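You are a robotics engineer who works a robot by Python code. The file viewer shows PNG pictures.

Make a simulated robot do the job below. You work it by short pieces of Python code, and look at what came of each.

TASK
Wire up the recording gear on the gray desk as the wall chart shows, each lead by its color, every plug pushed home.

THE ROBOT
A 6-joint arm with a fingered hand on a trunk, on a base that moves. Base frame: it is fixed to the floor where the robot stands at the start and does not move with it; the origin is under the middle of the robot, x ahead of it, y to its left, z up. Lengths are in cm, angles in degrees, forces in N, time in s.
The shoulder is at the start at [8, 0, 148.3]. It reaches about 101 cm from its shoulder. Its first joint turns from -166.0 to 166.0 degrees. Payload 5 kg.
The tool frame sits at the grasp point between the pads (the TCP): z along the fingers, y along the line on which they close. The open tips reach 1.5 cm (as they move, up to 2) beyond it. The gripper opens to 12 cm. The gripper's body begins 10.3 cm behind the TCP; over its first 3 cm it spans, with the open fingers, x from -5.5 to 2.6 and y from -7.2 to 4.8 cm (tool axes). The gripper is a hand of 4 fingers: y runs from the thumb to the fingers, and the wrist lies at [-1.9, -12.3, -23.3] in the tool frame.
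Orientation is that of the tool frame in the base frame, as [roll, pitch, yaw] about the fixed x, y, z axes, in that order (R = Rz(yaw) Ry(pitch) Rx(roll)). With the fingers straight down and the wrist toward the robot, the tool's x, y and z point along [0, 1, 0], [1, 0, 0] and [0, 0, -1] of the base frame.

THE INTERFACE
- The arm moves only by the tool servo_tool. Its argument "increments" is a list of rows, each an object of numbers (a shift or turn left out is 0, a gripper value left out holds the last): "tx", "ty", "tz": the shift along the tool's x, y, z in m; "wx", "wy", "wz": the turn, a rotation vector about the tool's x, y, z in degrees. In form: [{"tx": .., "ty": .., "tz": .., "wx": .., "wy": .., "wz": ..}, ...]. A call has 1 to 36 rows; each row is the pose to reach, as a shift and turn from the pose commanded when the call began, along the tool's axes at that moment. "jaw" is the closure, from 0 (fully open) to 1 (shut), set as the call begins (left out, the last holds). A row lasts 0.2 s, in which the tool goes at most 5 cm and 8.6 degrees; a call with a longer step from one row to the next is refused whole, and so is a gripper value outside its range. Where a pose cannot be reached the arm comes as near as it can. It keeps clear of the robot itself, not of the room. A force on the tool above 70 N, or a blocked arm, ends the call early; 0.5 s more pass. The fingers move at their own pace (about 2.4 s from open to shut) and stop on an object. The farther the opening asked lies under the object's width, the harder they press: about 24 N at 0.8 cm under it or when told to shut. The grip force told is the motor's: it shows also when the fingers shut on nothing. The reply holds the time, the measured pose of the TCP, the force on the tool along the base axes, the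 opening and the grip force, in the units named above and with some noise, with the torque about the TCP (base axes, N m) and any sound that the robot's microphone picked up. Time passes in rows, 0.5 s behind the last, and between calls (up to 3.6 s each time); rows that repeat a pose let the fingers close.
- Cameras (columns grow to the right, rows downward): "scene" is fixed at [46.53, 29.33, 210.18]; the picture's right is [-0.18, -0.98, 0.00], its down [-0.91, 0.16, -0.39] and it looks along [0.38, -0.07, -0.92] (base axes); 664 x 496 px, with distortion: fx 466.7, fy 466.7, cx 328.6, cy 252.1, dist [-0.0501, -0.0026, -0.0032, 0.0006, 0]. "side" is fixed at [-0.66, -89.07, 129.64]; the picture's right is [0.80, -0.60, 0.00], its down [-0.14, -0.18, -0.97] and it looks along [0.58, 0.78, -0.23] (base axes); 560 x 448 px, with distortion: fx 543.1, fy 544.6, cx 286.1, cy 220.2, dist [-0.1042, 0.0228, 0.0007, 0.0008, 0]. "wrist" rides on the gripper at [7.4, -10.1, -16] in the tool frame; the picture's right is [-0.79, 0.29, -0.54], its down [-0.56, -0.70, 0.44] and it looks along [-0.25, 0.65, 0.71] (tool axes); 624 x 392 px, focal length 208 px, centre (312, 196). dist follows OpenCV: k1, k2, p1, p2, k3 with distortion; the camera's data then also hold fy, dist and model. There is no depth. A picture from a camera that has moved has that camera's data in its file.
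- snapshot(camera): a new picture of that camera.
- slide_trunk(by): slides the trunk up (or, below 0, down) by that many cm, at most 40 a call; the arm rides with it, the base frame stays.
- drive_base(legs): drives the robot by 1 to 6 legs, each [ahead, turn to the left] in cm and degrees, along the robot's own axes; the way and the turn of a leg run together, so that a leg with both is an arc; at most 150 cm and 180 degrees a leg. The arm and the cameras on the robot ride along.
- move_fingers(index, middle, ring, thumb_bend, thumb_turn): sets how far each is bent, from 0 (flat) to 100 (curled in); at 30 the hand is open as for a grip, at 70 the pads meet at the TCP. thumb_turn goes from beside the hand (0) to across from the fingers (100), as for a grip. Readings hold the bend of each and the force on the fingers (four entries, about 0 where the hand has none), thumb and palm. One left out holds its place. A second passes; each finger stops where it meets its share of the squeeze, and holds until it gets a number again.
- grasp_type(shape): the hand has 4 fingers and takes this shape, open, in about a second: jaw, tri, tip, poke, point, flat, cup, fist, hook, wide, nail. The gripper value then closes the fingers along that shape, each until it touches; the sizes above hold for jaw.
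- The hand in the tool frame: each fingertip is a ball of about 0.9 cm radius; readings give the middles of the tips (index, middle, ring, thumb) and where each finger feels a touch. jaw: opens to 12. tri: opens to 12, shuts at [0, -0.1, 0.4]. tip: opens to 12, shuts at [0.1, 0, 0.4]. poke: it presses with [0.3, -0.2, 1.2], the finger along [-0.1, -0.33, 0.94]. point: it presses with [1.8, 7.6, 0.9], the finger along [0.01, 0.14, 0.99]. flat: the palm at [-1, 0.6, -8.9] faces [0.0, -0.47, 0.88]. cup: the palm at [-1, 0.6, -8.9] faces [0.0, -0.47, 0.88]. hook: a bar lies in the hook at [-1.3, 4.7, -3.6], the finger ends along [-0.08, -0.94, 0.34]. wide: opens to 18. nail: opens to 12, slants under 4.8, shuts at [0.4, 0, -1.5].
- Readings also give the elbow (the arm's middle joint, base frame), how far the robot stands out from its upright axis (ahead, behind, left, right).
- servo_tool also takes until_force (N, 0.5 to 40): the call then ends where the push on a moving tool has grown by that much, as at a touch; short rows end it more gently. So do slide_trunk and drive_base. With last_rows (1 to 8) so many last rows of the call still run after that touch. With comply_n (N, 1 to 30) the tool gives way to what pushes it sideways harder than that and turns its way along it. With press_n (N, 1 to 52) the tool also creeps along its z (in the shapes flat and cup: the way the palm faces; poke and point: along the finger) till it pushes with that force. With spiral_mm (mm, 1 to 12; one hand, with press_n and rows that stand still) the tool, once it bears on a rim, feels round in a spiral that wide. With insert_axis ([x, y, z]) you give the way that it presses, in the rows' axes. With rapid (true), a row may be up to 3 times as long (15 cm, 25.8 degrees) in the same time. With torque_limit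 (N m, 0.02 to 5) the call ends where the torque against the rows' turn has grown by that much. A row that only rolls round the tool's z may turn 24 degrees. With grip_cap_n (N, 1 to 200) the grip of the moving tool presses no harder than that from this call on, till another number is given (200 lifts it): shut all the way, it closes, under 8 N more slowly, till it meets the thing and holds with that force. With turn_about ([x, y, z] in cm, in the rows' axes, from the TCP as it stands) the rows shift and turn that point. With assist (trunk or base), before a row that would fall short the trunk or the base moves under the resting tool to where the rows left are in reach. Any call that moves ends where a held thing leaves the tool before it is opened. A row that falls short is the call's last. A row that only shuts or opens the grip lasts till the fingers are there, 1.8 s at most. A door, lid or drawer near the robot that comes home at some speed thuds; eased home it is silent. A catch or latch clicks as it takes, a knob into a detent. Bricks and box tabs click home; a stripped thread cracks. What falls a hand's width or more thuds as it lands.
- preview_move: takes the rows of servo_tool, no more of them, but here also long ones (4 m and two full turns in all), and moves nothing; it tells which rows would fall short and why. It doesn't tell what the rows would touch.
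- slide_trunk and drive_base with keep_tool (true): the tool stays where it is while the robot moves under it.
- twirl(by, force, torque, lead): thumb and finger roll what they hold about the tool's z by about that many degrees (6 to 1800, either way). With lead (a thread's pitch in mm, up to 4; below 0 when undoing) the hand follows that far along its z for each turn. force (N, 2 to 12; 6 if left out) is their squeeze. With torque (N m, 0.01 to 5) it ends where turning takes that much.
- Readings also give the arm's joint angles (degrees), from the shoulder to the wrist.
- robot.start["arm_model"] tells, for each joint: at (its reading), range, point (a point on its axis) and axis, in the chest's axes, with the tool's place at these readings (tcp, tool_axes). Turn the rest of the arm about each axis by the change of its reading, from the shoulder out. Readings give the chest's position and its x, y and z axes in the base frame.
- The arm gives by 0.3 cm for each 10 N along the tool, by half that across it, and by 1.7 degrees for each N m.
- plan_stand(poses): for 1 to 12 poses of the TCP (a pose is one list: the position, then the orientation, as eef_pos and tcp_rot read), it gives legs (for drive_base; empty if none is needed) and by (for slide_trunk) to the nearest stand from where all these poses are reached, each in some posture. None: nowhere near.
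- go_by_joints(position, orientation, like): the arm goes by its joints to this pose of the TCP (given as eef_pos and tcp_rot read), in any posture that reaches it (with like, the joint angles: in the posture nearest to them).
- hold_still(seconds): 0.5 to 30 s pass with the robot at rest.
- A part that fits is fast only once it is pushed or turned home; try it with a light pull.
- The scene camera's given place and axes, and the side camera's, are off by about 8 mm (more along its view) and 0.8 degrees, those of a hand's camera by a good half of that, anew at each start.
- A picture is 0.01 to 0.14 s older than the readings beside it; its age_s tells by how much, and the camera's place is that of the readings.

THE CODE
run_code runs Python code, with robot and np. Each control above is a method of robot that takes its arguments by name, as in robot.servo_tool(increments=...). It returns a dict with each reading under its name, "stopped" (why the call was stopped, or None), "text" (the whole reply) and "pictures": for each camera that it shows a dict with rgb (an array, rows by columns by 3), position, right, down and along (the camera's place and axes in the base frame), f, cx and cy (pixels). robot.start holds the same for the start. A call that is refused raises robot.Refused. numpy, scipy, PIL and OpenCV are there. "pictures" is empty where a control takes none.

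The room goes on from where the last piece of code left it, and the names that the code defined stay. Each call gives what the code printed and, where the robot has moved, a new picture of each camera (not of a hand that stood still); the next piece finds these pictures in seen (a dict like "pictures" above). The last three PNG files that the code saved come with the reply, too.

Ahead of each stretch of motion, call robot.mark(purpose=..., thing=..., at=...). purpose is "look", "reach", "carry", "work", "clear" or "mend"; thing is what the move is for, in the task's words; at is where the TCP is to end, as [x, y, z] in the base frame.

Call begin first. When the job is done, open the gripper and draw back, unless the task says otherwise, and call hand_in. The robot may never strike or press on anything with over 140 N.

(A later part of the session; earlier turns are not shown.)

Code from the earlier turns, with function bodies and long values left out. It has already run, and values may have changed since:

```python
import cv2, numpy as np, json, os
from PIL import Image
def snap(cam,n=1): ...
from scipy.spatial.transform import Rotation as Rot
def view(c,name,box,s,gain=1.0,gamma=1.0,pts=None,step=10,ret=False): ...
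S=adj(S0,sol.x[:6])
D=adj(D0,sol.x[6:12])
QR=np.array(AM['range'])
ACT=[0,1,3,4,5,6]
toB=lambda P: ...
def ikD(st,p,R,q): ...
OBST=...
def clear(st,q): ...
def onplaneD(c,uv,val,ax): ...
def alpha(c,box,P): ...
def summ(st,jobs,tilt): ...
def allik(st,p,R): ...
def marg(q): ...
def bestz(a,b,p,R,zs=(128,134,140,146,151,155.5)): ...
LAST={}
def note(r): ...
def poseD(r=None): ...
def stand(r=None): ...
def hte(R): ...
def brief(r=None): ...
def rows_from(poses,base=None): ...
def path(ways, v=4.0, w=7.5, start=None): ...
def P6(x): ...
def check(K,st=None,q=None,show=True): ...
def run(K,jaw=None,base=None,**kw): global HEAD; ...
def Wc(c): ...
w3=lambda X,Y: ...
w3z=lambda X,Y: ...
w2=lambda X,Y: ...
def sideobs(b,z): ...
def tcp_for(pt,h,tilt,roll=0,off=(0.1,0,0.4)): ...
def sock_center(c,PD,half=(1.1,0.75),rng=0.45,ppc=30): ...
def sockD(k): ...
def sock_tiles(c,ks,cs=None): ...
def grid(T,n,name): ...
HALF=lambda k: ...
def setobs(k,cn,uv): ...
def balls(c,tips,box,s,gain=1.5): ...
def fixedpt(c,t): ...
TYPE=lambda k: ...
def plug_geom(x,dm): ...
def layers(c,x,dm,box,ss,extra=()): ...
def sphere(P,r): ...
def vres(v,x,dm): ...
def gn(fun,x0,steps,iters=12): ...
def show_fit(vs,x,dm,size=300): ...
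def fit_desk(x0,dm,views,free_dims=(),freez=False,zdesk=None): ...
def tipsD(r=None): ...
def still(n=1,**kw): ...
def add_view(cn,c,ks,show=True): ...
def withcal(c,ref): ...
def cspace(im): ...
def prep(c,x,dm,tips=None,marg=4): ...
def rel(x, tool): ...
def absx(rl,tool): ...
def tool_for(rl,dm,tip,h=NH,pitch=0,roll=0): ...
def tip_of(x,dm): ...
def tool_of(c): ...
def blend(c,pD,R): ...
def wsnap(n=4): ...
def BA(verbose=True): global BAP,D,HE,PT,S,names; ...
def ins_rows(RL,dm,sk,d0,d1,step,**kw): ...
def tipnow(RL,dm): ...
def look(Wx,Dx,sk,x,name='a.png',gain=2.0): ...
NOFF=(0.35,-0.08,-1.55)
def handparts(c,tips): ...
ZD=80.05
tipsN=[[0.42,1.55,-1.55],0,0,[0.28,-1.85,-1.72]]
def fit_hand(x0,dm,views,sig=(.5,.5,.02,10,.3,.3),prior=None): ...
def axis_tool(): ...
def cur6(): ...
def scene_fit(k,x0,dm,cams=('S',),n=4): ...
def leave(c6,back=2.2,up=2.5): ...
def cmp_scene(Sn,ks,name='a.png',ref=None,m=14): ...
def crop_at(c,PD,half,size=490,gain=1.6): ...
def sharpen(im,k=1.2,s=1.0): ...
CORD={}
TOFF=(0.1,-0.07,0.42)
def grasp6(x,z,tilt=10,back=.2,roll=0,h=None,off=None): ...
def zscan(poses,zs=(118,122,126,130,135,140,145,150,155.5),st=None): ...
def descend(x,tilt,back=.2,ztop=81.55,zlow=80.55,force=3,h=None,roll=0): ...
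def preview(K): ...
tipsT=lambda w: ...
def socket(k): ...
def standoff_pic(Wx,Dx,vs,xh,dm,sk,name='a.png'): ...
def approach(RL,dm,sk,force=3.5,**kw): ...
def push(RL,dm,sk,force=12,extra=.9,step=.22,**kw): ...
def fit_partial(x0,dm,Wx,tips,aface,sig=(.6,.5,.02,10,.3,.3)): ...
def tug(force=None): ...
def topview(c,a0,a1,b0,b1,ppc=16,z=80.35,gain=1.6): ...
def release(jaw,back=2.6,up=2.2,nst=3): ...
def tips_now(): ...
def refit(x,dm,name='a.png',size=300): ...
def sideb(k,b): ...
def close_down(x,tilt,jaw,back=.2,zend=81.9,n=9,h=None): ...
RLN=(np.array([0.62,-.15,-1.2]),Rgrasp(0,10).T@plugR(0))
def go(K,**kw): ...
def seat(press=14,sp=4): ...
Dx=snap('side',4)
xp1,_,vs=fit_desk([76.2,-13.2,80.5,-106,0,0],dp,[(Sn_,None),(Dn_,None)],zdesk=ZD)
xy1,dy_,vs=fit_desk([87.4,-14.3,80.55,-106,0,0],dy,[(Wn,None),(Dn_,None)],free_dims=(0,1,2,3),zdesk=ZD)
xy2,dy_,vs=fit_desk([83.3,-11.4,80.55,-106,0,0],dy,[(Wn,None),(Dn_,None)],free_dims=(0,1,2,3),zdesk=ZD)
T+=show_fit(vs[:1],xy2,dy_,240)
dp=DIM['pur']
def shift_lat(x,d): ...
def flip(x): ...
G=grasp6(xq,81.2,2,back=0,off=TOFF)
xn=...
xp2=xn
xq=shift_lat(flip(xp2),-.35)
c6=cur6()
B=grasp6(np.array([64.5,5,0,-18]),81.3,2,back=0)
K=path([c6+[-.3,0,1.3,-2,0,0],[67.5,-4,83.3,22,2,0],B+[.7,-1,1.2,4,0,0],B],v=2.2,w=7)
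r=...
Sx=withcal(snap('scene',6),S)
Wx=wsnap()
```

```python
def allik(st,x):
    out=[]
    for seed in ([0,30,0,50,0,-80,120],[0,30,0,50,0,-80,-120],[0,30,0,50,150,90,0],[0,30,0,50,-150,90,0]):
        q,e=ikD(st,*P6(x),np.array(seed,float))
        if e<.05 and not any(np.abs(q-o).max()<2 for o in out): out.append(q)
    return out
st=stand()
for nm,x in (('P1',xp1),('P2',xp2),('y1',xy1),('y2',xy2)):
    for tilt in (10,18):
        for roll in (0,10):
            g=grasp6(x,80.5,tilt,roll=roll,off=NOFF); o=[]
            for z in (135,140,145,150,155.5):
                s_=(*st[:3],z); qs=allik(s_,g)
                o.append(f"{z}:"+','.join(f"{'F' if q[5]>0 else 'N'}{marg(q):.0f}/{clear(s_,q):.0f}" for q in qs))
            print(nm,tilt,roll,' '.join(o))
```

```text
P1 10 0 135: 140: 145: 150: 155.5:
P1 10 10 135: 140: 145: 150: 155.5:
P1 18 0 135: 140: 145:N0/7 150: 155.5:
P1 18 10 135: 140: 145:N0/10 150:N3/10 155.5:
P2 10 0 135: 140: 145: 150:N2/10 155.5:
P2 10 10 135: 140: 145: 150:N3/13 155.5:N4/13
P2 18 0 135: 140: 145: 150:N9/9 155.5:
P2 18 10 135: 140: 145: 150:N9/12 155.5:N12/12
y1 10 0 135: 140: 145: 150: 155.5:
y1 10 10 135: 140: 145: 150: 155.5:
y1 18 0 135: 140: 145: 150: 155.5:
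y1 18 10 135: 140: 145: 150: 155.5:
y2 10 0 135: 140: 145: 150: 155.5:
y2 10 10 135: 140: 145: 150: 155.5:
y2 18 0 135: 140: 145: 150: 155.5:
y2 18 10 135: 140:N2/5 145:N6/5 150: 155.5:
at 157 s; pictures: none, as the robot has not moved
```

```python
QR0=QR.copy()
def ikfree(st,x,seed):
    global QR
    QR=QR0.copy(); QR[4]=[-400,400]; QR[5]=[-170,170]; QR[6]=[-400,400]
    try: q,e=ikD(st,*P6(x),np.array(seed,float))
    finally: QR=QR0.copy()
    return q,e
for nm,x in (('P1',xp1),('y1',xy1),('y2',xy2)):
    for tilt,roll in ((10,0),(15,10)):
        g=grasp6(x,80.5,tilt,roll=roll,off=NOFF)
        for z in (135,142,149,155.5):
            s_=(*st[:3],z)
            for seed in ([0,30,0,50,0,-80,170],[0,30,0,50,170,90,0]):
                q,e=ikfree(s_,g,seed); print(nm,tilt,roll,z,q[ACT].round(0),round(e,2),end=' | ')
            print()
```

```text
P1 10 0 135 [  35.   30.   66.  -11. -133.  178.] 0.0 | P1 10 0 135 [ 35.  30.  66. 169. 133.  -2.] 0.0 | 
P1 10 0 142 [  35.   32.   51.   -9. -120.  181.] 0.0 | P1 10 0 142 [ 35.  32.  51. 171. 120.   1.] 0.0 | 
P1 10 0 149 [ 35.  43.  17.  -8. -97. 185.] 0.0 | P1 10 0 149 [ 35.  43.  17. 172.  97.   5.] 0.0 | 
P1 10 0 155.5 [ 35.  46.   2.  -8. -85. 186.] 4.45 | P1 10 0 155.5 [ 35.  34.  29. 172.  99.   4.] 4.07 | 
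P1 15 10 135 [  33.   24.   77.  -14. -129.  181.] 0.0 | P1 15 10 135 [ 33.  24.  77. 166. 129.   1.] 0.0 | 
P1 15 10 142 [  33.   24.   66.  -13. -118.  185.] 0.0 | P1 15 10 142 [ 33.  24.  66. 167. 118.   5.] 0.0 | 
P1 15 10 149 [  33.   28.   48.  -11. -104.  188.] 0.0 | P1 15 10 149 [ 33.  28.  48. 169. 104.   8.] 0.0 | 
P1 15 10 155.5 [ 34.  48.   2. -11. -71. 194.] 0.67 | P1 15 10 155.5 [ 34.  48.   2. 168.  71.  14.] 0.66 | 
y1 10 0 135 [  33.   63.    2.   -8. -102.  184.] 1.77 | y1 10 0 135 [ 33.  63.   2. 172. 102.   4.] 1.77 | 
y1 10 0 142 [  33.   44.   34.   -9. -109.  181.] 3.41 | y1 10 0 142 [ 33.  46.  29. 172. 112.   2.] 4.54 | 
y1 10 0 149 [  33.   43.   26.   -8. -106.  183.] 8.27 | y1 10 0 149 [ 33.  44.  25. 172. 105.   3.] 8.33 | 
y1 10 0 155.5 [ 33.  46.  12.  -8. -85. 184.] 9.26 | y1 10 0 155.5 [ 33.  50.   4. 173.  90.   5.] 12.27 | 
y1 15 10 135 [  31.   45.   42.  -13. -114.  185.] 0.0 | y1 15 10 135 [ 31.  45.  42. 167. 114.   5.] 0.0 | 
y1 15 10 142 [ 31.  52.  16. -11. -96. 189.] 7.81 | y1 15 10 142 [ 31.  59.   2. 169.  87.  11.] 1.01 | 
y1 15 10 149 [ 31.  39.  34. -11. -97. 188.] 4.0 | y1 15 10 149 [ 31.  43.  25. 169.  96.   9.] 4.77 | 
y1 15 10 155.5 [ 31.  39.  25. -10. -91. 189.] 8.53 | y1 15 10 155.5 [ 31.  47.   9. 170.  82.  11.] 8.89 | 
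y2 10 0 135 [  31.   43.   43.   -8. -123.  184.] 0.0 | y2 10 0 135 [ 31.  43.  43. 172. 123.   4.] 0.0 | 
y2 10 0 142 [ 31.  58.   2.  -6. -95. 187.] 0.95 | y2 10 0 142 [ 31.  58.   2. 174.  95.   7.] 0.94 | 
y2 10 0 149 [  31.   39.   32.   -6. -107.  186.] 4.45 | y2 10 0 149 [ 31.  42.  25. 174. 104.   6.] 4.84 | 
y2 10 0 155.5 [  31.   39.   25.   -6. -100.  187.] 8.67 | y2 10 0 155.5 [ 31.  46.   8. 174.  90.   8.] 9.04 | 
y2 15 10 135 [  30.   35.   60.  -12. -123.  187.] 0.0 | y2 15 10 135 [ 30.  35.  60. 168. 123.   6.] 0.0 | 
y2 15 10 142 [  30.   37.   44.  -11. -109.  189.] 0.0 | y2 15 10 142 [ 30.  37.  44. 169. 109.   9.] 0.0 | 
y2 15 10 149 [ 30.  55.   2. -10. -78. 195.] 0.8 | y2 15 10 149 [ 30.  39.  30. 170.  97.  12.] 1.19 | 
y2 15 10 155.5 [ 30.  35.  30.  -9. -93. 192.] 5.07 | y2 15 10 155.5 [ 30.  38.  25. 171.  90.  13.] 5.31 |
at 157 s; pictures: none, as the robot has not moved
```

```python
c6=cur6(); print(c6.round(2))
for tgt in ([66.5,2,0],[67,3,-5],[66,4,0],[67,1,3]):
    a,b,h=tgt
    K=path([[73.3,-9.5,83.8,55,2,0],[71.5,-4.5,84.3,27,2,0],[a+.8,b-.9,83.2,h+3,2,0],[a,b,81.9,h,2,0]],v=2.5,w=7)
    e,mg,cl,qs=check(K); print('   minJ2',qs[:,1].min().round(0),'J6',qs[:,5].min().round(0)); preview(K)
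zscan([(f'A{h}',grasp6(np.array([a,b,0,h]),80.5,10,off=NOFF)) for a,b,h in ((66.5,2,180),(64.5,2,195),(63,1,205))],zs=(140,145,150,153,155.5))
```

```text
[ 72.93 -11.05  81.56  63.45   1.9    0.  ]
rows 11 maxerr 0.0 margins [118.  53.  28. 126.  10.  79.] clear 15.0 qend [   4.  -12.  114.  -38. -105.   93.]
   minJ2 -13.0 J6 -105.0
preview: every row is in reach
fingertips at the last pose, as now bent (base frame): [[66.4, 7.0, 81.3], [64.7, 8.6, 88.4], [62.5, 8.7, 89.2], [65.9, 10.0, 81.6]]
rows 12 maxerr 0.0 margins [118.  53.  28. 126.   6.  74.] clear 15.0 qend [   3.  -10.  112.  -38. -109.   98.]
   minJ2 -13.0 J6 -109.0
preview: every row is in reach
fingertips at the last pose, as now bent (base frame): [[66.7, 8.0, 81.3], [65.2, 9.8, 88.4], [62.9, 10.0, 89.2], [66.5, 11.1, 81.6]]
rows 11 maxerr 0.0 margins [118.  53.  28. 126.   8.  76.] clear 15.0 qend [   0.  -12.  114.  -38. -107.   96.]
   minJ2 -13.0 J6 -107.0
preview: every row is in reach
fingertips at the last pose, as now bent (base frame): [[65.7, 8.9, 81.4], [64.0, 10.6, 88.4], [61.8, 10.6, 89.2], [65.3, 12.0, 81.6]]
rows 11 maxerr 0.0 margins [118.  53.  28. 126.  13.  83.] clear 15.0 qend [   6.  -13.  115.  -38. -102.   89.]
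   minJ2 -13.0 J6 -102.0
preview: every row is in reach
fingertips at the last pose, as now bent (base frame): [[67.1, 6.0, 81.3], [65.3, 7.6, 88.4], [63.0, 7.6, 89.2], [66.4, 9.1, 81.5]]
A180 140:-- 145:1/12 150:9/12 153:14/12 155.5:18/12
A195 140:-- 145:-- 150:3/12 153:9/12 155.5:13/12
A205 140:-- 145:-- 150:0/12 153:5/12 155.5:10/12
at 157 s; pictures: scene, wrist, side
```

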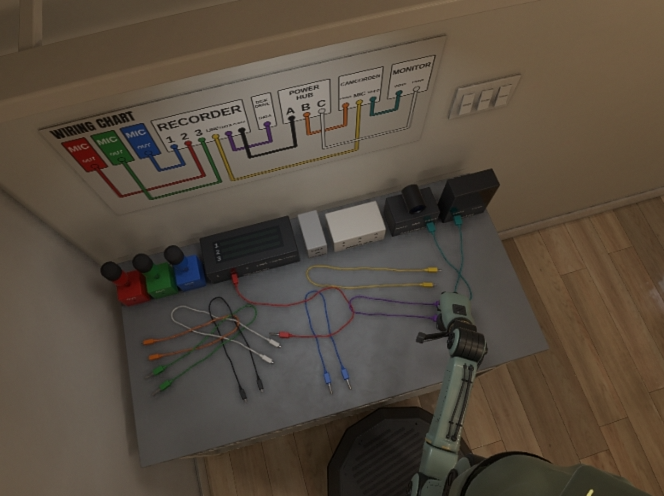

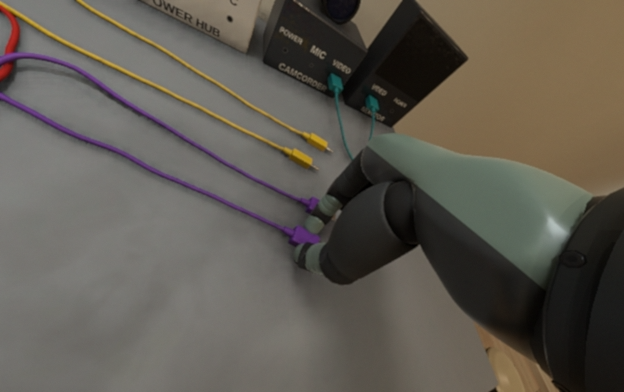

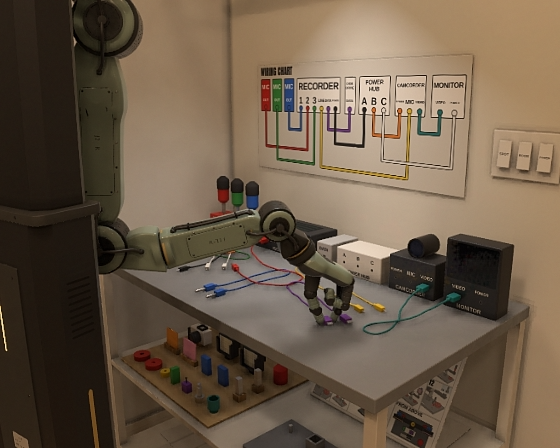

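```python
a,b,h=67,3,-4
robot.mark(purpose='carry',thing='purple lead plug, turned for a better grip',at=toB([a,b,81.6]).round(1).tolist())
K=path([[73.3,-9.5,83.6,55,2,0],[71.5,-4.3,84.1,26,2,0],[a+.8,b-.9,83.0,h+3,2,0],[a,b,81.75,h,2,0]],v=2.5,w=7)
r=go(K)
Wx=wsnap(); Sx=withcal(snap('scene',4),S)
Image.fromarray(topview(Sx,55,105,-30,45,ppc=14)).save('a.png')
view(Wx,'b.png',(200,130,420,300),4,1.5,.8,step=20)
```

```text
rows 12 maxerr 0.0 margins [118.  53.  29. 126.   7.  74.] clear 14.9 qend [   3.  -10.  112.  -38. -108.   98.]
t=160.4 p=[67.12  3.15 81.9 ] htr=[-4.3  2.3  0.1] F=[-0.4  0.1 -1. ] T=[ 0.01 -0.01  0.03] w=1.16 g=10.4 ff=[9.8, 0.1, 0.2, 0.0, 9.6, 0.0] tips=[0.23, 1.49, 0.52],[0.03, -1.66, 0.3] q=[   3.  -10.  112.  -38. -108.   98.] stop=None
   > touch: [[0.19, 0.75, 0.55], -, -, [-0.01, -0.97, 0.44]]
   > joints allow a turn about the tool's z of: [10.0, -20.0]
   > stops so far: 1
at 160 s; pictures: scene, wrist, side, a.png, b.png
```

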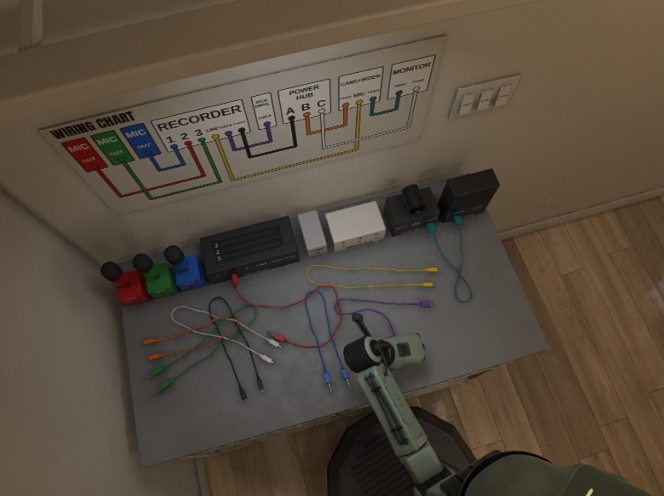

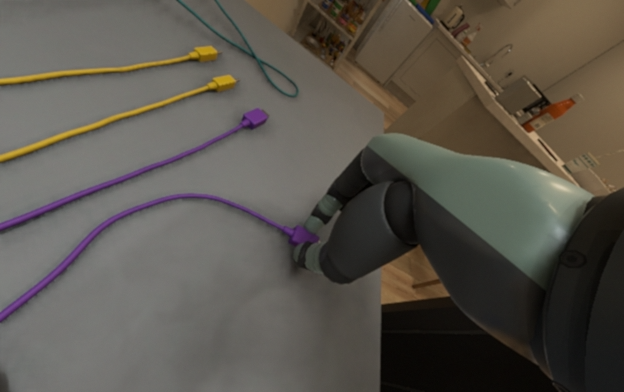

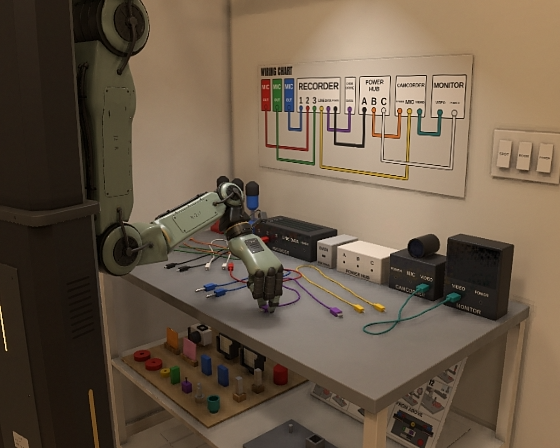

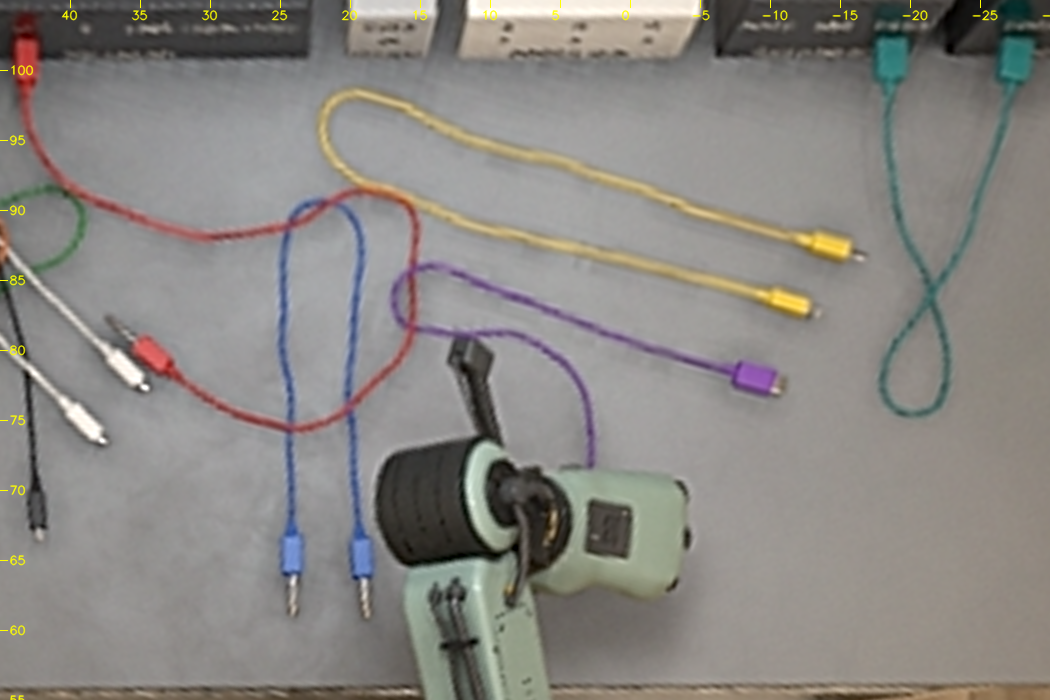

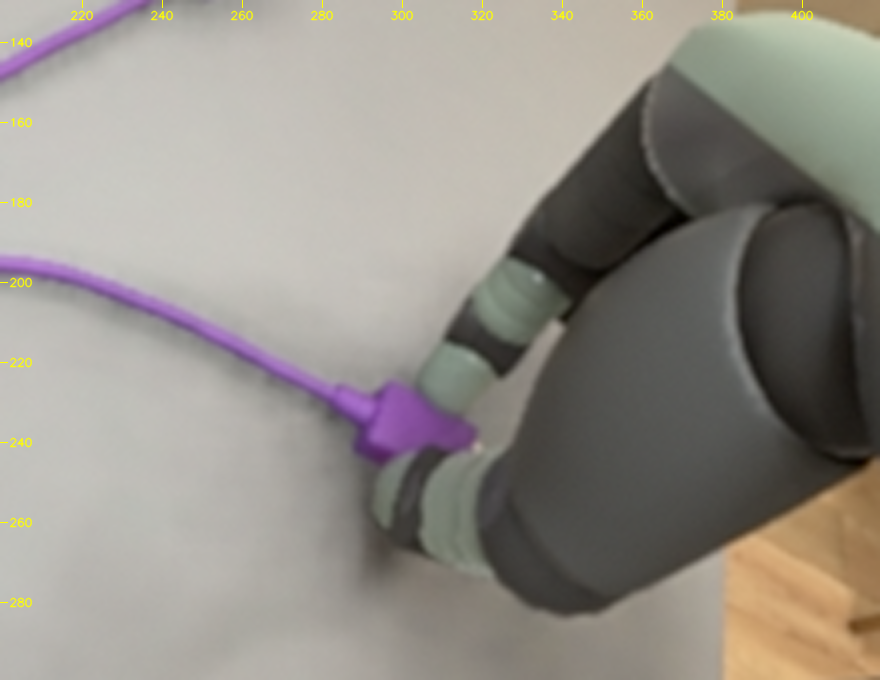

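```python
c6=cur6(); lo=c6.copy(); lo[2]=81.5
r=run(np.array([(c6+lo)/2,lo]),until_force=2.5)
robot.mark(purpose='clear',thing='purple lead plug',at=toB([c6[0],c6[1],94.5]).round(1).tolist())
r=still(2,jaw=.74,grip_cap_n=200)
r=note(robot.slide_trunk(by=155.3-stand()[3])); brief(r); print(stand())
Wx=wsnap(); Sx=withcal(snap('scene',4),S)
view(Wx,'b.png',(100,100,420,340),3,1.5,.8,step=20)
```

```text
t=161.6 p=[67.14  3.   81.59] htr=[-4.3  2.3  0.2] F=[-0.  -0.1  0.1] T=[-0.02  0.02 -0.01] w=1.17 g=10.1 ff=[10.5, 0.0, 0.0, 0.0, 9.7, 0.0] tips=[0.23, 1.49, 0.52],[0.03, -1.66, 0.3] q=[   3.  -10.  112.  -38. -108.   98.] stop=stopped in row 2: the force on the tool changed by as much as was asked; the commanded pose now lies on the row's line, as far along as the tool got
   > touch: [[0.27, 0.93, 0.65], -, -, [0.0, -1.01, 0.33]]
   > joints allow a turn about the tool's z of: [10.0, -20.0]
   > stops so far: 1
   > stopped in row 2: the force on the tool changed by as much as was asked; the commanded pose now lies on the row's line, as far along as the tool got
t=163.5 p=[67.14  3.   81.56] htr=[-4.3  2.2  0.2] F=[-0.2 -0.9 -0.7] T=[ 0.    0.01 -0.02] w=3.27 g=0.1 ff=[0.1, 0.0, 0.1, 0.0, 0.1, 0.0] tips=[0.14, 2.53, 0.52],[0.07, -2.63, 0.36] q=[   3.  -10.  112.  -38. -108.   98.] stop=None
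   > mean force: [-0.16, -0.22, 0.45]
   > joints allow a turn about the tool's z of: [10.0, -20.0]
   > stops so far: 1
t=165.6 p=[67.08  2.99 94.32] htr=[-4.3  2.2  0.2] F=[ 0.5 -0.9 -0.1] T=[-0.02 -0.01  0.01] w=3.27 g=0.1 ff=[0.1, 0.1, 0.0, 0.1, 0.0, 0.1] tips=[0.14, 2.53, 0.52],[0.07, -2.63, 0.36] q=[   3.  -10.  112.  -38. -108.   98.] stop=None
   > stops so far: 1
(np.float64(27.335954130389982), np.float64(6.3423821850480575), np.float64(15.731082363101189), np.float64(155.14))
at 166 s; pictures: scene, wrist, side, b.png
```

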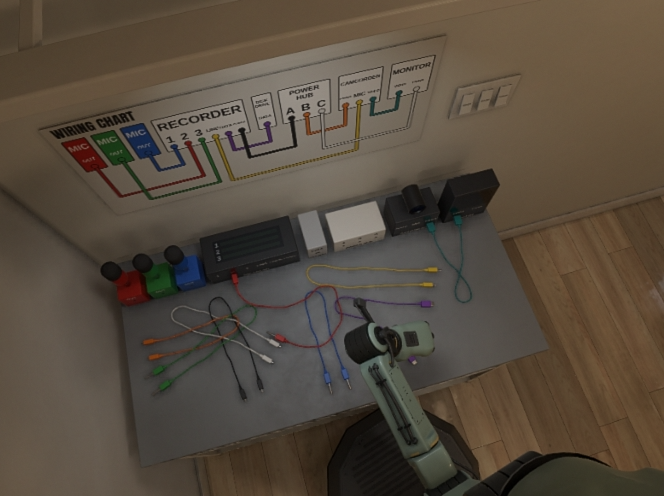

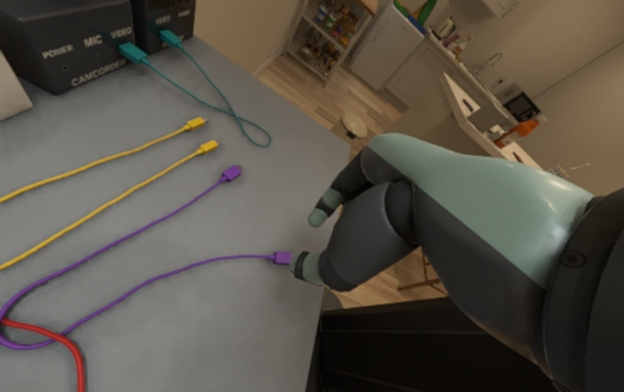

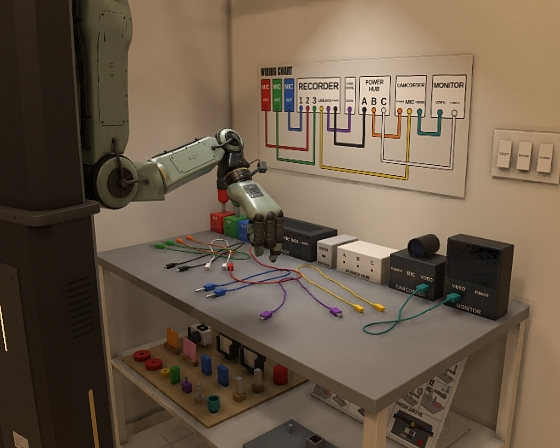

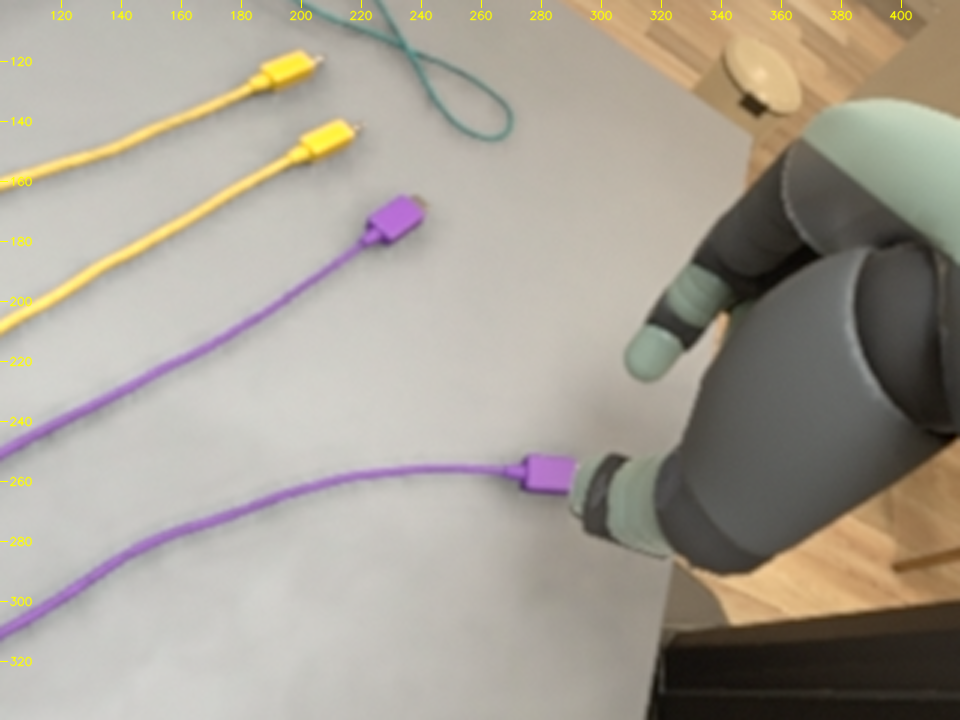

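```python
def guess(c,uvc,uvboot,z=80.6):
    cc=Wc(c) if 'cam' not in c or True else c
    p=onplaneD(cc,uvc,z,2); q=onplaneD(cc,uvboot,z-.1,2); d=p-q
    return np.array([p[0],p[1],80.5,np.degrees(np.arctan2(d[1],d[0])),0,0])
g2=guess(Wx,(282.5,257.5),(270,257)); g1=guess(Wx,(231.5,172.5),(221,181)); print(g2.round(1),g1.round(1))
Dx=withcal(snap('side',6),D)
T=[]
xp2,_,vs=fit_desk(g2,dp,[(Wx,tips_now()),(Dx,None)],zdesk=ZD); T+=show_fit(vs,xp2,dp)
xp1,_,vs=fit_desk(g1,dp,[(Wx,tips_now()),(Sx,None)],zdesk=ZD); T+=show_fit(vs,xp1,dp)
grid(T,4,'a.png'); print(xp2.round(2),xp1.round(2))
zscan([(f'A t{t} r{r}',grasp6(xp2,80.5,t,roll=r,off=NOFF)) for t,r in ((10,0),(14,0),(10,6))],zs=(150,153,155.2))
```

```text
Traceback (most recent call last):
  File "code87", line 6, in <module>
    g2=guess(Wx,(282.5,257.5),(270,257)); g1=guess(Wx,(231.5,172.5),(221,181)); print(g2.round(1),g1.round(1))
  File "code87", line 5, in guess
    return np.array([p[0],p[1],80.5,np.degrees(np.arctan2(d[1],d[0])),0,0])
                          ~^^^
IndexError: index 1 is out of bounds for axis 0 with size 1
at 166 s; pictures: none, as the robot has not moved
```

```python
def guess(c,uvc,uvboot,z=80.7,wrist=True):
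    cc=Wc(c) if wrist else c
    p=np.ravel(onplaneD(cc,uvc,z,2)); q=np.ravel(onplaneD(cc,uvboot,z-.15,2)); d=p-q
    return np.array([p[0],p[1],80.5,np.degrees(np.arctan2(d[1],d[0])),0,0])
g2=guess(Wx,(282.5,257.5),(270,257)); g1=guess(Wx,(231.5,172.5),(221,181)); print(g2.round(1),g1.round(1))
Dx=withcal(snap('side',6),D)
T=[]
xp2,_,vs=fit_desk(g2,dp,[(Wx,tips_now()),(Dx,None)],zdesk=ZD); T+=show_fit(vs,xp2,dp)
xp1,_,vs=fit_desk(g1,dp,[(Wx,tips_now()),(Sx,None)],zdesk=ZD); T+=show_fit(vs,xp1,dp)
grid(T,4,'a.png'); print(xp2.round(2),xp1.round(2))
zscan([(f'A t{t} r{r}',grasp6(xp2,80.5,t,roll=r,off=NOFF)) for t,r in ((10,0),(14,0),(10,6))],zs=(150,153,155.2))
```

```text
[  64.7    0.6   80.5 -159.4    0.     0. ] [  77.9   -8.7   80.5 -103.5    0.     0. ]
[  64.76    0.63   80.52 -161.52    0.      0.  ] [  77.92   -8.7    80.52 -106.88    0.      0.  ]
A t10 r0 150:2/12 153:8/12 155.2:12/12
A t14 r0 150:2/11 153:7/11 155.2:12/11
A t10 r6 150:4/12 153:10/12 155.2:14/12
at 166 s; pictures: a.png
```

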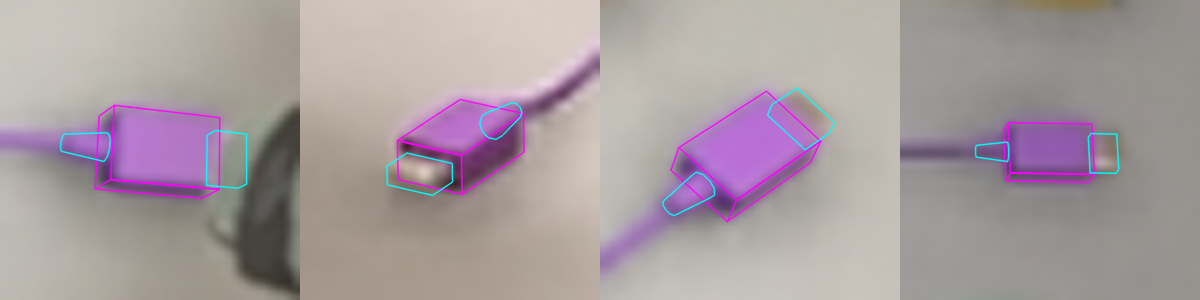

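```python
xp2[3]=xp2[3]%360
hv=grasp6(xp2,82.1,10,off=NOFF)
K=path([[75,3,92.5,35,6,0],[79.5,2.5,89.5,85,10,0],[76,1.5,86,140,10,0],[hv[0]+2,hv[1]+.2,82.8,187,10,0],hv],v=4,w=8)
e,mg,cl,qs=check(K); print(qs[:,1].min(),qs[:,5].min()); 
robot.mark(purpose='reach',thing='purple lead plug',at=toB(hv[:3]).round(1).tolist())
if qs[:,1].min()>-14 and e<.05:
    r=note(robot.grasp_type(shape='nail'))
    r=go(K,jaw=.73)
    if r: xp2,Wx=refit(xp2,dp)
```

```text
rows 27 maxerr 0.0 margins [120.  54.  36. 126.   8.  43.] clear 13.1 qend [  40.   11.   64.   21. -106. -129.]
-12.449857899388443 -106.64145081368115
rows 27 maxerr 0.0 margins [120.  54.  36. 126.   8.  43.] clear 13.1 qend [  40.   11.   64.   21. -106. -129.]
NOT RUN: would fall short: row 24 (row 24: the arm would meet the robot's body; short by 1.3 cm and 257.0 degrees; another posture of the arm reaches the last pose; with assist the robot looks for a place from which the rows are in reach)
fingertips at the last pose, as now bent (base frame): [[61.8, 13.0, 80.0], [66.6, 7.4, 85.6], [68.9
at 167 s; pictures: scene, wrist, side
```

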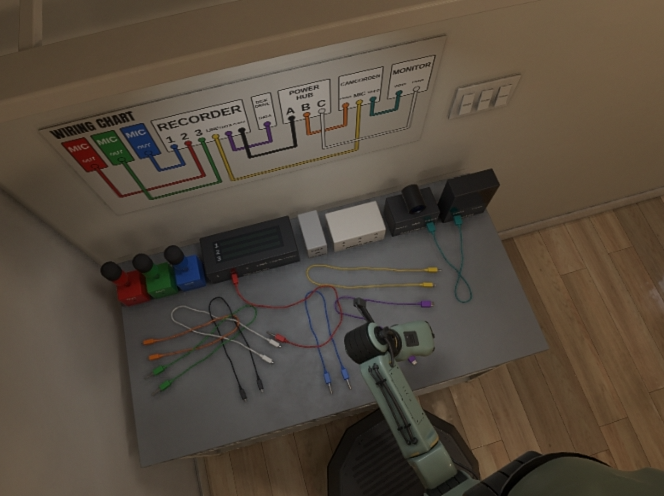

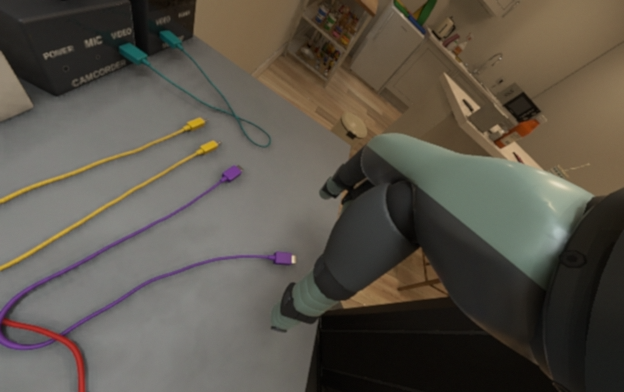

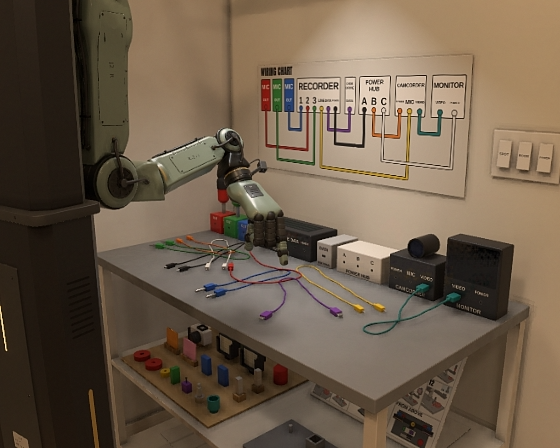

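```python
def rows_from(poses,base=None):
    p0,R0=base or poseD(); rows=[]; wp=np.zeros(3)
    for p,R in poses:
        t=R0.T@(np.array(p)-p0)/100; w=np.degrees(Rot.from_matrix(R0.T@R).as_rotvec()); n=np.linalg.norm(w)
        if n>90:
            w2=w*(1-360/n)
            if np.linalg.norm(w2-wp)<np.linalg.norm(w-wp): w=w2
        wp=w
        rows.append(dict(tx=float(t[0]),ty=float(t[1]),tz=float(t[2]),wx=float(w[0]),wy=float(w[1]),wz=float(w[2])))
    return rows
r=go(K,jaw=.73)
if r: xp2,Wx=refit(xp2,dp)
```

```text
rows 27 maxerr 0.0 margins [120.  54.  36. 126.   8.  43.] clear 13.1 qend [  40.   11.   64.   21. -106. -129.]
t=175.5 p=[64.94  0.79 80.51] htr=[-161.6   10.1   -0.2] F=[-0.   0.9  0.2] T=[0. 0. 0.] w=3.25 g=0.2 ff=[0.0, 0.0, 0.1, 0.0, 0.1, 0.0] tips=[0.34, 2.52, -1.51],[0.31, -2.52, -1.68] q=[  40.   11.   63.   22. -106. -129.] stop=None
   > joints allow a turn about the tool's z of: [100.0, -50.0]
   > stops so far: 1
refit [ 64.79   0.58  80.52 198.75   0.     0.  ] moved [ 0.04 -0.05  0.27]
at 175 s; pictures: scene, wrist, side, a.png
```

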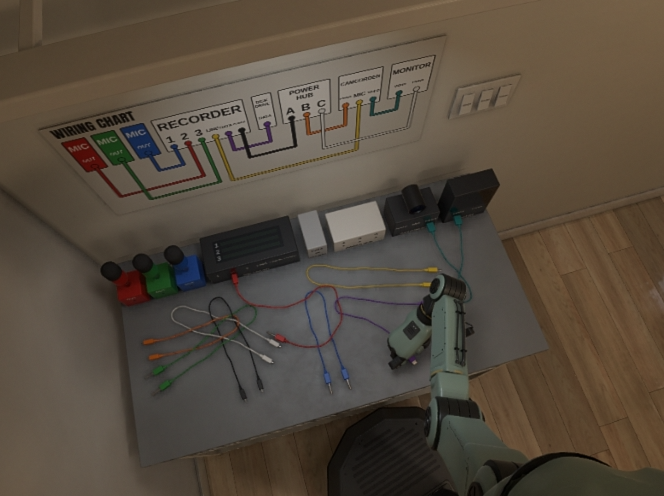

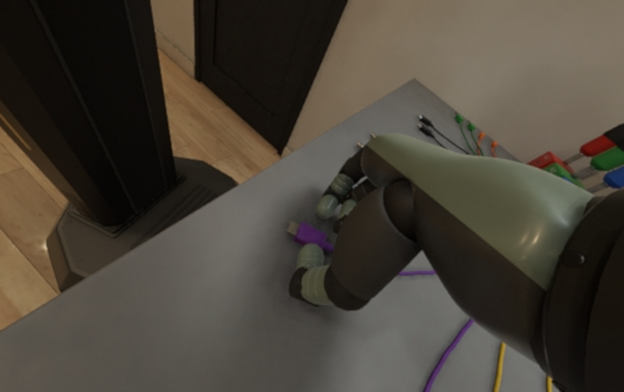

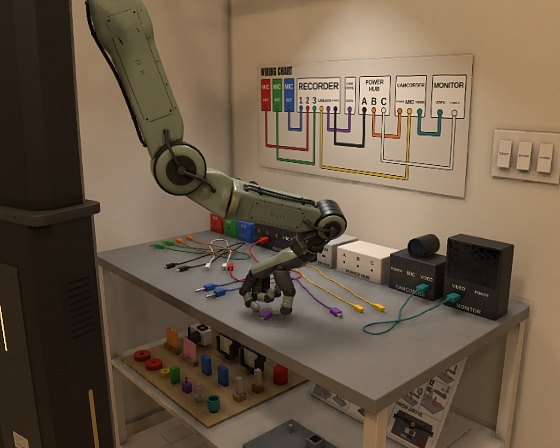

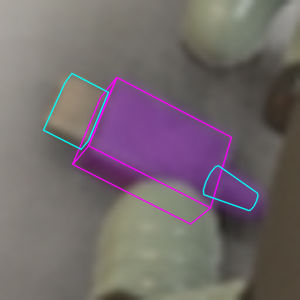

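```python
r=descend(xp2,10)
r=still(2,jaw=1.0,press_n=3)
skD=socket('recD'); print(skD, cur6().round(1))
so=tool_for(RLN,dp,skD+[-3,0,0]); print(so.round(1))
zscan([('so',so),('in',tool_for(RLN,dp,skD+[.85,0,0])),('mid',np.array([77,24,84,90,10,0]))],zs=(130,133,136,139,142,146,150,155))
```

```text
t=177.3 p=[64.99  0.75 79.41] htr=[-161.5   10.1   -0.2] F=[0.4 0.8 1. ] T=[-0.02 -0.01  0.01] w=3.24 g=0.0 ff=[0.0, 0.0, 0.0, 0.0, 1.6, 0.0] tips=[0.48, 2.46, -1.47],[0.31, -2.52, -1.68] q=[  40.   12.   60.   21. -104. -130.] stop=stopped in row 7: the force on the tool changed by as much as was asked; the commanded pose now lies on the row's line, as far along as the tool got
   > touch: [-, -, -, [-0.29, -2.35, -0.72]]
   > joints allow a turn about the tool's z of: [100.0, -50.0]
   > stops so far: 1
   > stopped in row 7: the force on the tool changed by as much as was asked; the commanded pose now lies on the row's line, as far along as the tool got
t=179.2 p=[64.98  0.85 79.34] htr=[-160.9   10.1   -0.2] F=[-0.4 -1.   2.3] T=[ 0.01 -0.02  0.02] w=1.16 g=23.8 ff=[20.1, 0.1, 0.1, 0.1, 21.8, 0.0] tips=[1.15, 1.27, -1.49],[0.32, -1.85, -1.69] q=[  39.   12.   60.   21. -104. -130.] stop=None
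   > mean force: [-0.06, 0.1, 1.35]
   > touch: [[0.94, 0.75, -1.1], -, -, [0.7, -1.2, -1.11]]
   > joints allow a turn about the tool's z of: [100.0, -50.0]
   > stops so far: 1
[100.83370107  29.75867798  83.33      ] [ 65.    0.9  79.3 199.1  10.1  -0.2]
[95.2 29.6 82.   0.2 10.   0. ]
so 130:5/9 133:9/9 136:13/9 139:18/9 142:21/9 146:-- 150:-- 155:--
in 130:11/9 133:15/9 136:20/9 139:-- 142:-- 146:-- 150:-- 155:--
mid 130:7/13 133:10/15 136:14/17 139:18/17 142:22/17 146:29/17 150:35/17 155:45/17
at 179 s; pictures: scene, wrist, side
```

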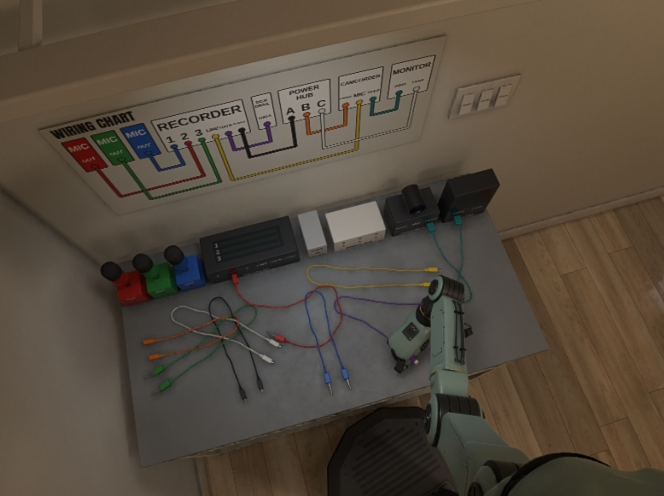

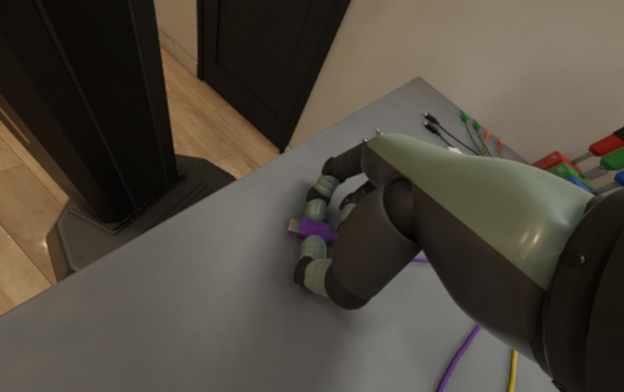

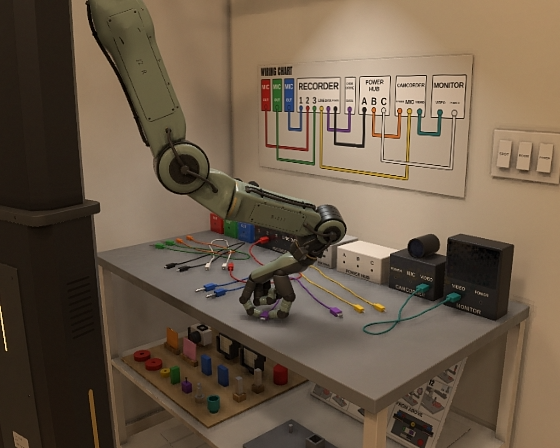

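```python
Wx=wsnap(); xh,vs,c=fit_hand(absx(RLN,tool_of(Wx)),dp,[(Wx,tipsN)]); print(xh.round(2)); xh[4]=0; xh[5]=0
RL=rel(xh,tool_of(Wx)); print(RL[0].round(2)); T=show_fit(vs,xh,dp)
so=tool_for(RL,dp,skD+[-3,0,0]); c6=cur6()
K1=path([c6+[0.1,0.2,1.8,0,0,0],[68,7,83.3,168,10,0],[73,16,84,128,10,0],[80,24,84,80,10,0]],v=3.2,w=8)
e,mg,cl,qs=check(K1); print('J2',qs[:,1].min())
st2=(*stand()[:3],135.3); q2,_=ikD(st2,*P6(K1[-1]),qs[-1]); print(q2.round(0))
K2=path([[88,28.3,83.3,36,10,0],so],v=3.2,w=8,start=K1[-1]); e2,mg2,cl2,qs2=check(K2,st2,q2); print('J2',qs2[:,1].min(),'J6',qs2[:,5].min())
grid(T,1,'a.png')
if qs[:,1].min()>-14 and e<.05 and e2<.05:
    robot.mark(purpose='carry',thing='purple lead plug to recorder DATA',at=toB(so[:3]).round(1).tolist())
    r=go(K1)
    if r and not r['stopped']:
        r=note(robot.slide_trunk(by=135.3-stand()[3],keep_tool=True)); brief(r); print(stand())
```

```text
[ 6.4620e+01  4.0000e-01  8.0670e+01 -1.4733e+02  3.0000e-02 -1.1000e-01]
[ 0.64 -0.27 -1.19]
rows 17 maxerr 0.0 margins [125.  57.  55. 126.   8.  43.] clear 13.5 qend [ -5.  -5.  88. -14. -48.  40.]
J2 -8.724671577214865
[ -5.  -3.   0. 120. -11. -81.  32.]
rows 13 maxerr 0.0 margins [147.  65.  29. 125.   8.  37.] clear 8.9 qend [ -15.   49.   36.  -33. -105.  135.]
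J2 -1.2892289694983519 J6 -106.60998355637619
rows 17 maxerr 0.0 margins [125.  57.  55. 126.   8.  43.] clear 13.5 qend [ -5.  -5.  88. -14. -48.  40.]
t=183.1 p=[80.02 23.93 83.78] htr=[79.6  9.7  0. ] F=[-0.6  0.4  0.2] T=[ 0.03 -0.02  0.  ] w=0.95 g=23.8 ff=[21.2, 0.0, 0.1, 0.1, 21.1, 0.0] tips=[0.47, 1.3, -1.37],[0.65, -1.78, -1.65] q=[ -5.  -4.  88. -15. -48.  41.] stop=None
   > touch: [[0.54, 0.69, -1.1], -, -, [0.35, -1.05, -1.2]]
   > joints allow a turn about the tool's z of: [140.0, -180.0]
   > stops so far: 1
t=186.8 p=[79.99 23.83 83.95] htr=[79.8  9.7  0. ] F=[ 1.1 -1.3 -0.9] T=[-0.   -0.04  0.  ] w=0.89 g=23.9 ff=[22.2, 0.1, 0.0, 0.0, 22.2, 0.0] tips=[0.47, 1.3, -1.37],[0.25, -1.88, -1.62] q=[ -5.  -3. 120. -11. -80.  32.] stop=None
   > touch: [[0.17, 0.78, -0.96], -, -, [0.08, -1.1, -1.11]]
   > stops so far: 1
(np.float64(27.264828114467775), np.float64(6.228623273928823), np.float64(15.731082363101189), np.float64(135.56))
at 187 s; pictures: scene, wrist, side, a.png
```

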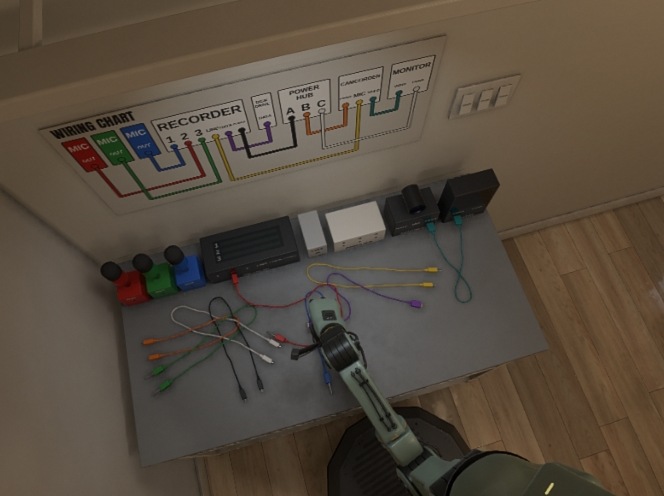

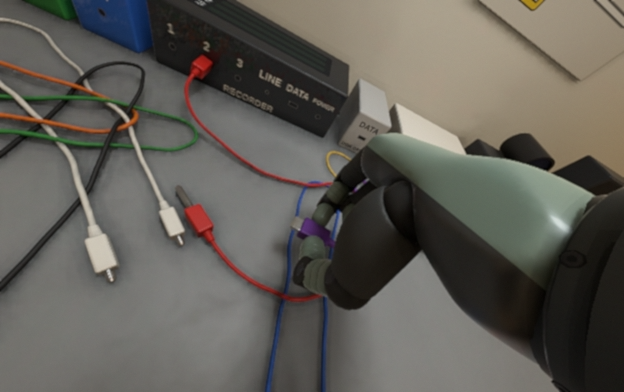

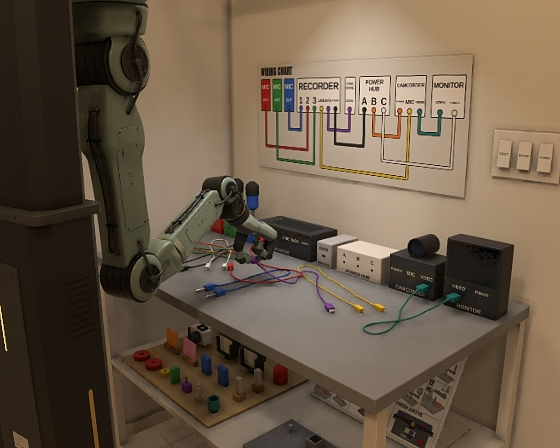

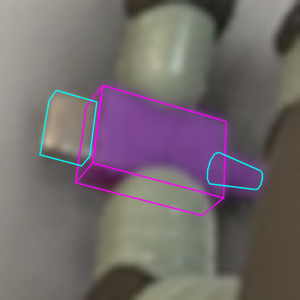

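```python
Wx=wsnap(6); xh,vs,c=fit_hand(absx(RL,tool_of(Wx)),dp,[(Wx,tipsN)]); print(xh.round(2),cur6().round(1))
RL2=rel(xh,tool_of(Wx)); print(RL2[0].round(2)); T=show_fit(vs,xh,dp,480)
T.append(view(Wx,'',(285,205,345,265),8,2.0,.8,ret=True,step=0)); grid(T,2,'a.png')
Sx=withcal(snap('scene',4),S); Image.fromarray(topview(Sx,55,105,-30,55,ppc=14)).save('b.png')
```

```text
[79.53 24.16 85.17 76.36 -0.22  0.2 ] [80.  23.8 84.  79.8  9.7  0. ]
[ 0.48 -0.44 -1.22]
at 187 s; pictures: a.png, b.png
```

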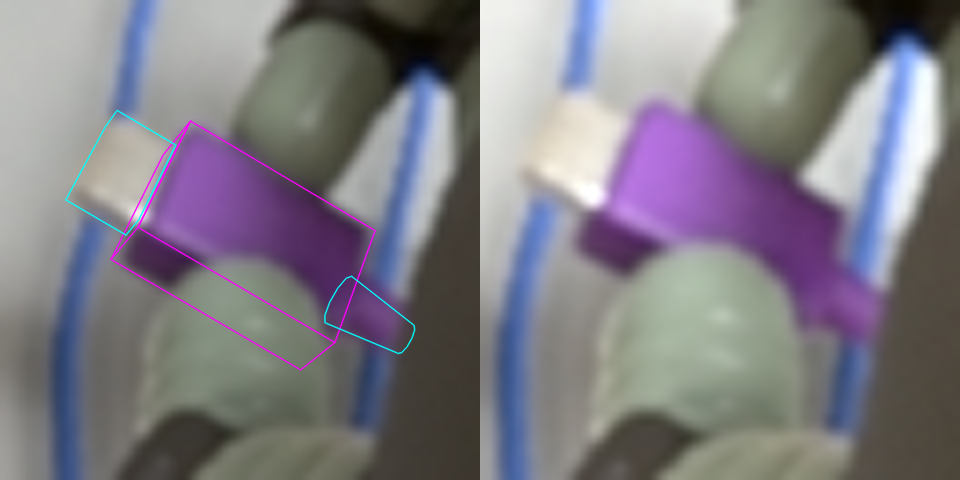

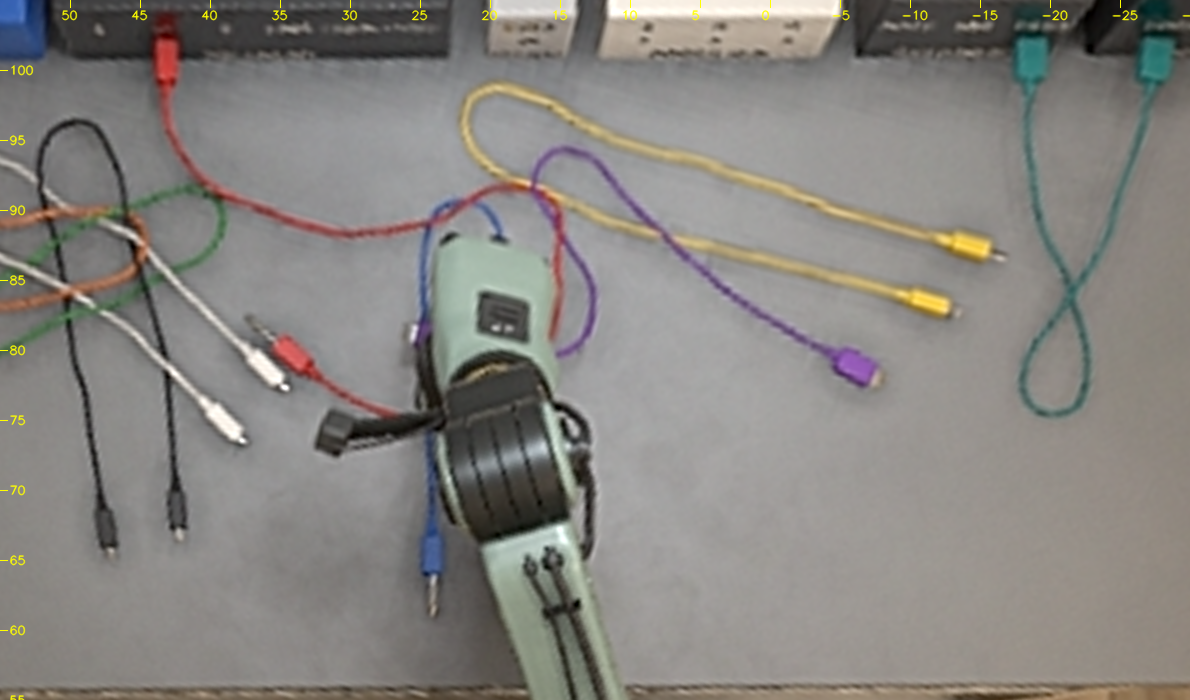

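```python
xh[4]=0; xh[5]=0; RL=rel(xh,tool_of(Wx))
so=tool_for(RL,dp,skD+[-3,0,0]); print(so.round(1))
K2=path([[88,28.3,83.3,36,10,0],so],v=3.2,w=8)
r=go(K2)
def at_standoff(RL,dm,sk,tips=None,side=True):
    Wx=wsnap(6); tips=tips or (tipsN if LAST['shape']=='nail' else tipsT(1.0))
    xh,vs,c=fit_hand(absx(RL,tool_of(Wx)),dm,[(Wx,tips)]); print('plug',xh.round(2),'tip-sk',(tip_of(xh,dm)-sk).round(2))
    standoff_pic(Wx,snap('side',4) if side else None,vs,xh,dm,sk)
    return xh,Wx
xh,Wx=at_standoff(RL,dp,skD)
```

```text
[95.4 29.3 82.   3.7  9.9  0.1]
rows 11 maxerr 0.0 margins [147.  65.  29. 125.  13.  56.] clear 9.1 qend [ -16.   39.   54.  -37. -102.  116.]
t=189.4 p=[95.31 29.36 82.04] htr=[ 3.6 10.  -0.3] F=[-0.6  0.2  0.2] T=[0.01 0.03 0.04] w=0.89 g=24.6 ff=[21.6, 0.1, 0.1, 0.0, 21.4, 0.0] tips=[0.47, 1.3, -1.37],[0.38, -1.83, -1.56] q=[ -16.   39.   55.  -38. -102.  116.] stop=None
   > touch: [[0.15, 0.64, -1.03], -, -, [0.09, -1.12, -1.26]]
   > joints allow a turn about the tool's z of: [30.0, -230.0]
   > stops so far: 1
plug [95.52 29.73 83.36  1.64  0.32 -0.14] tip-sk [-3.1   0.03  0.05]
at 189 s; pictures: scene, wrist, side, a.png
```

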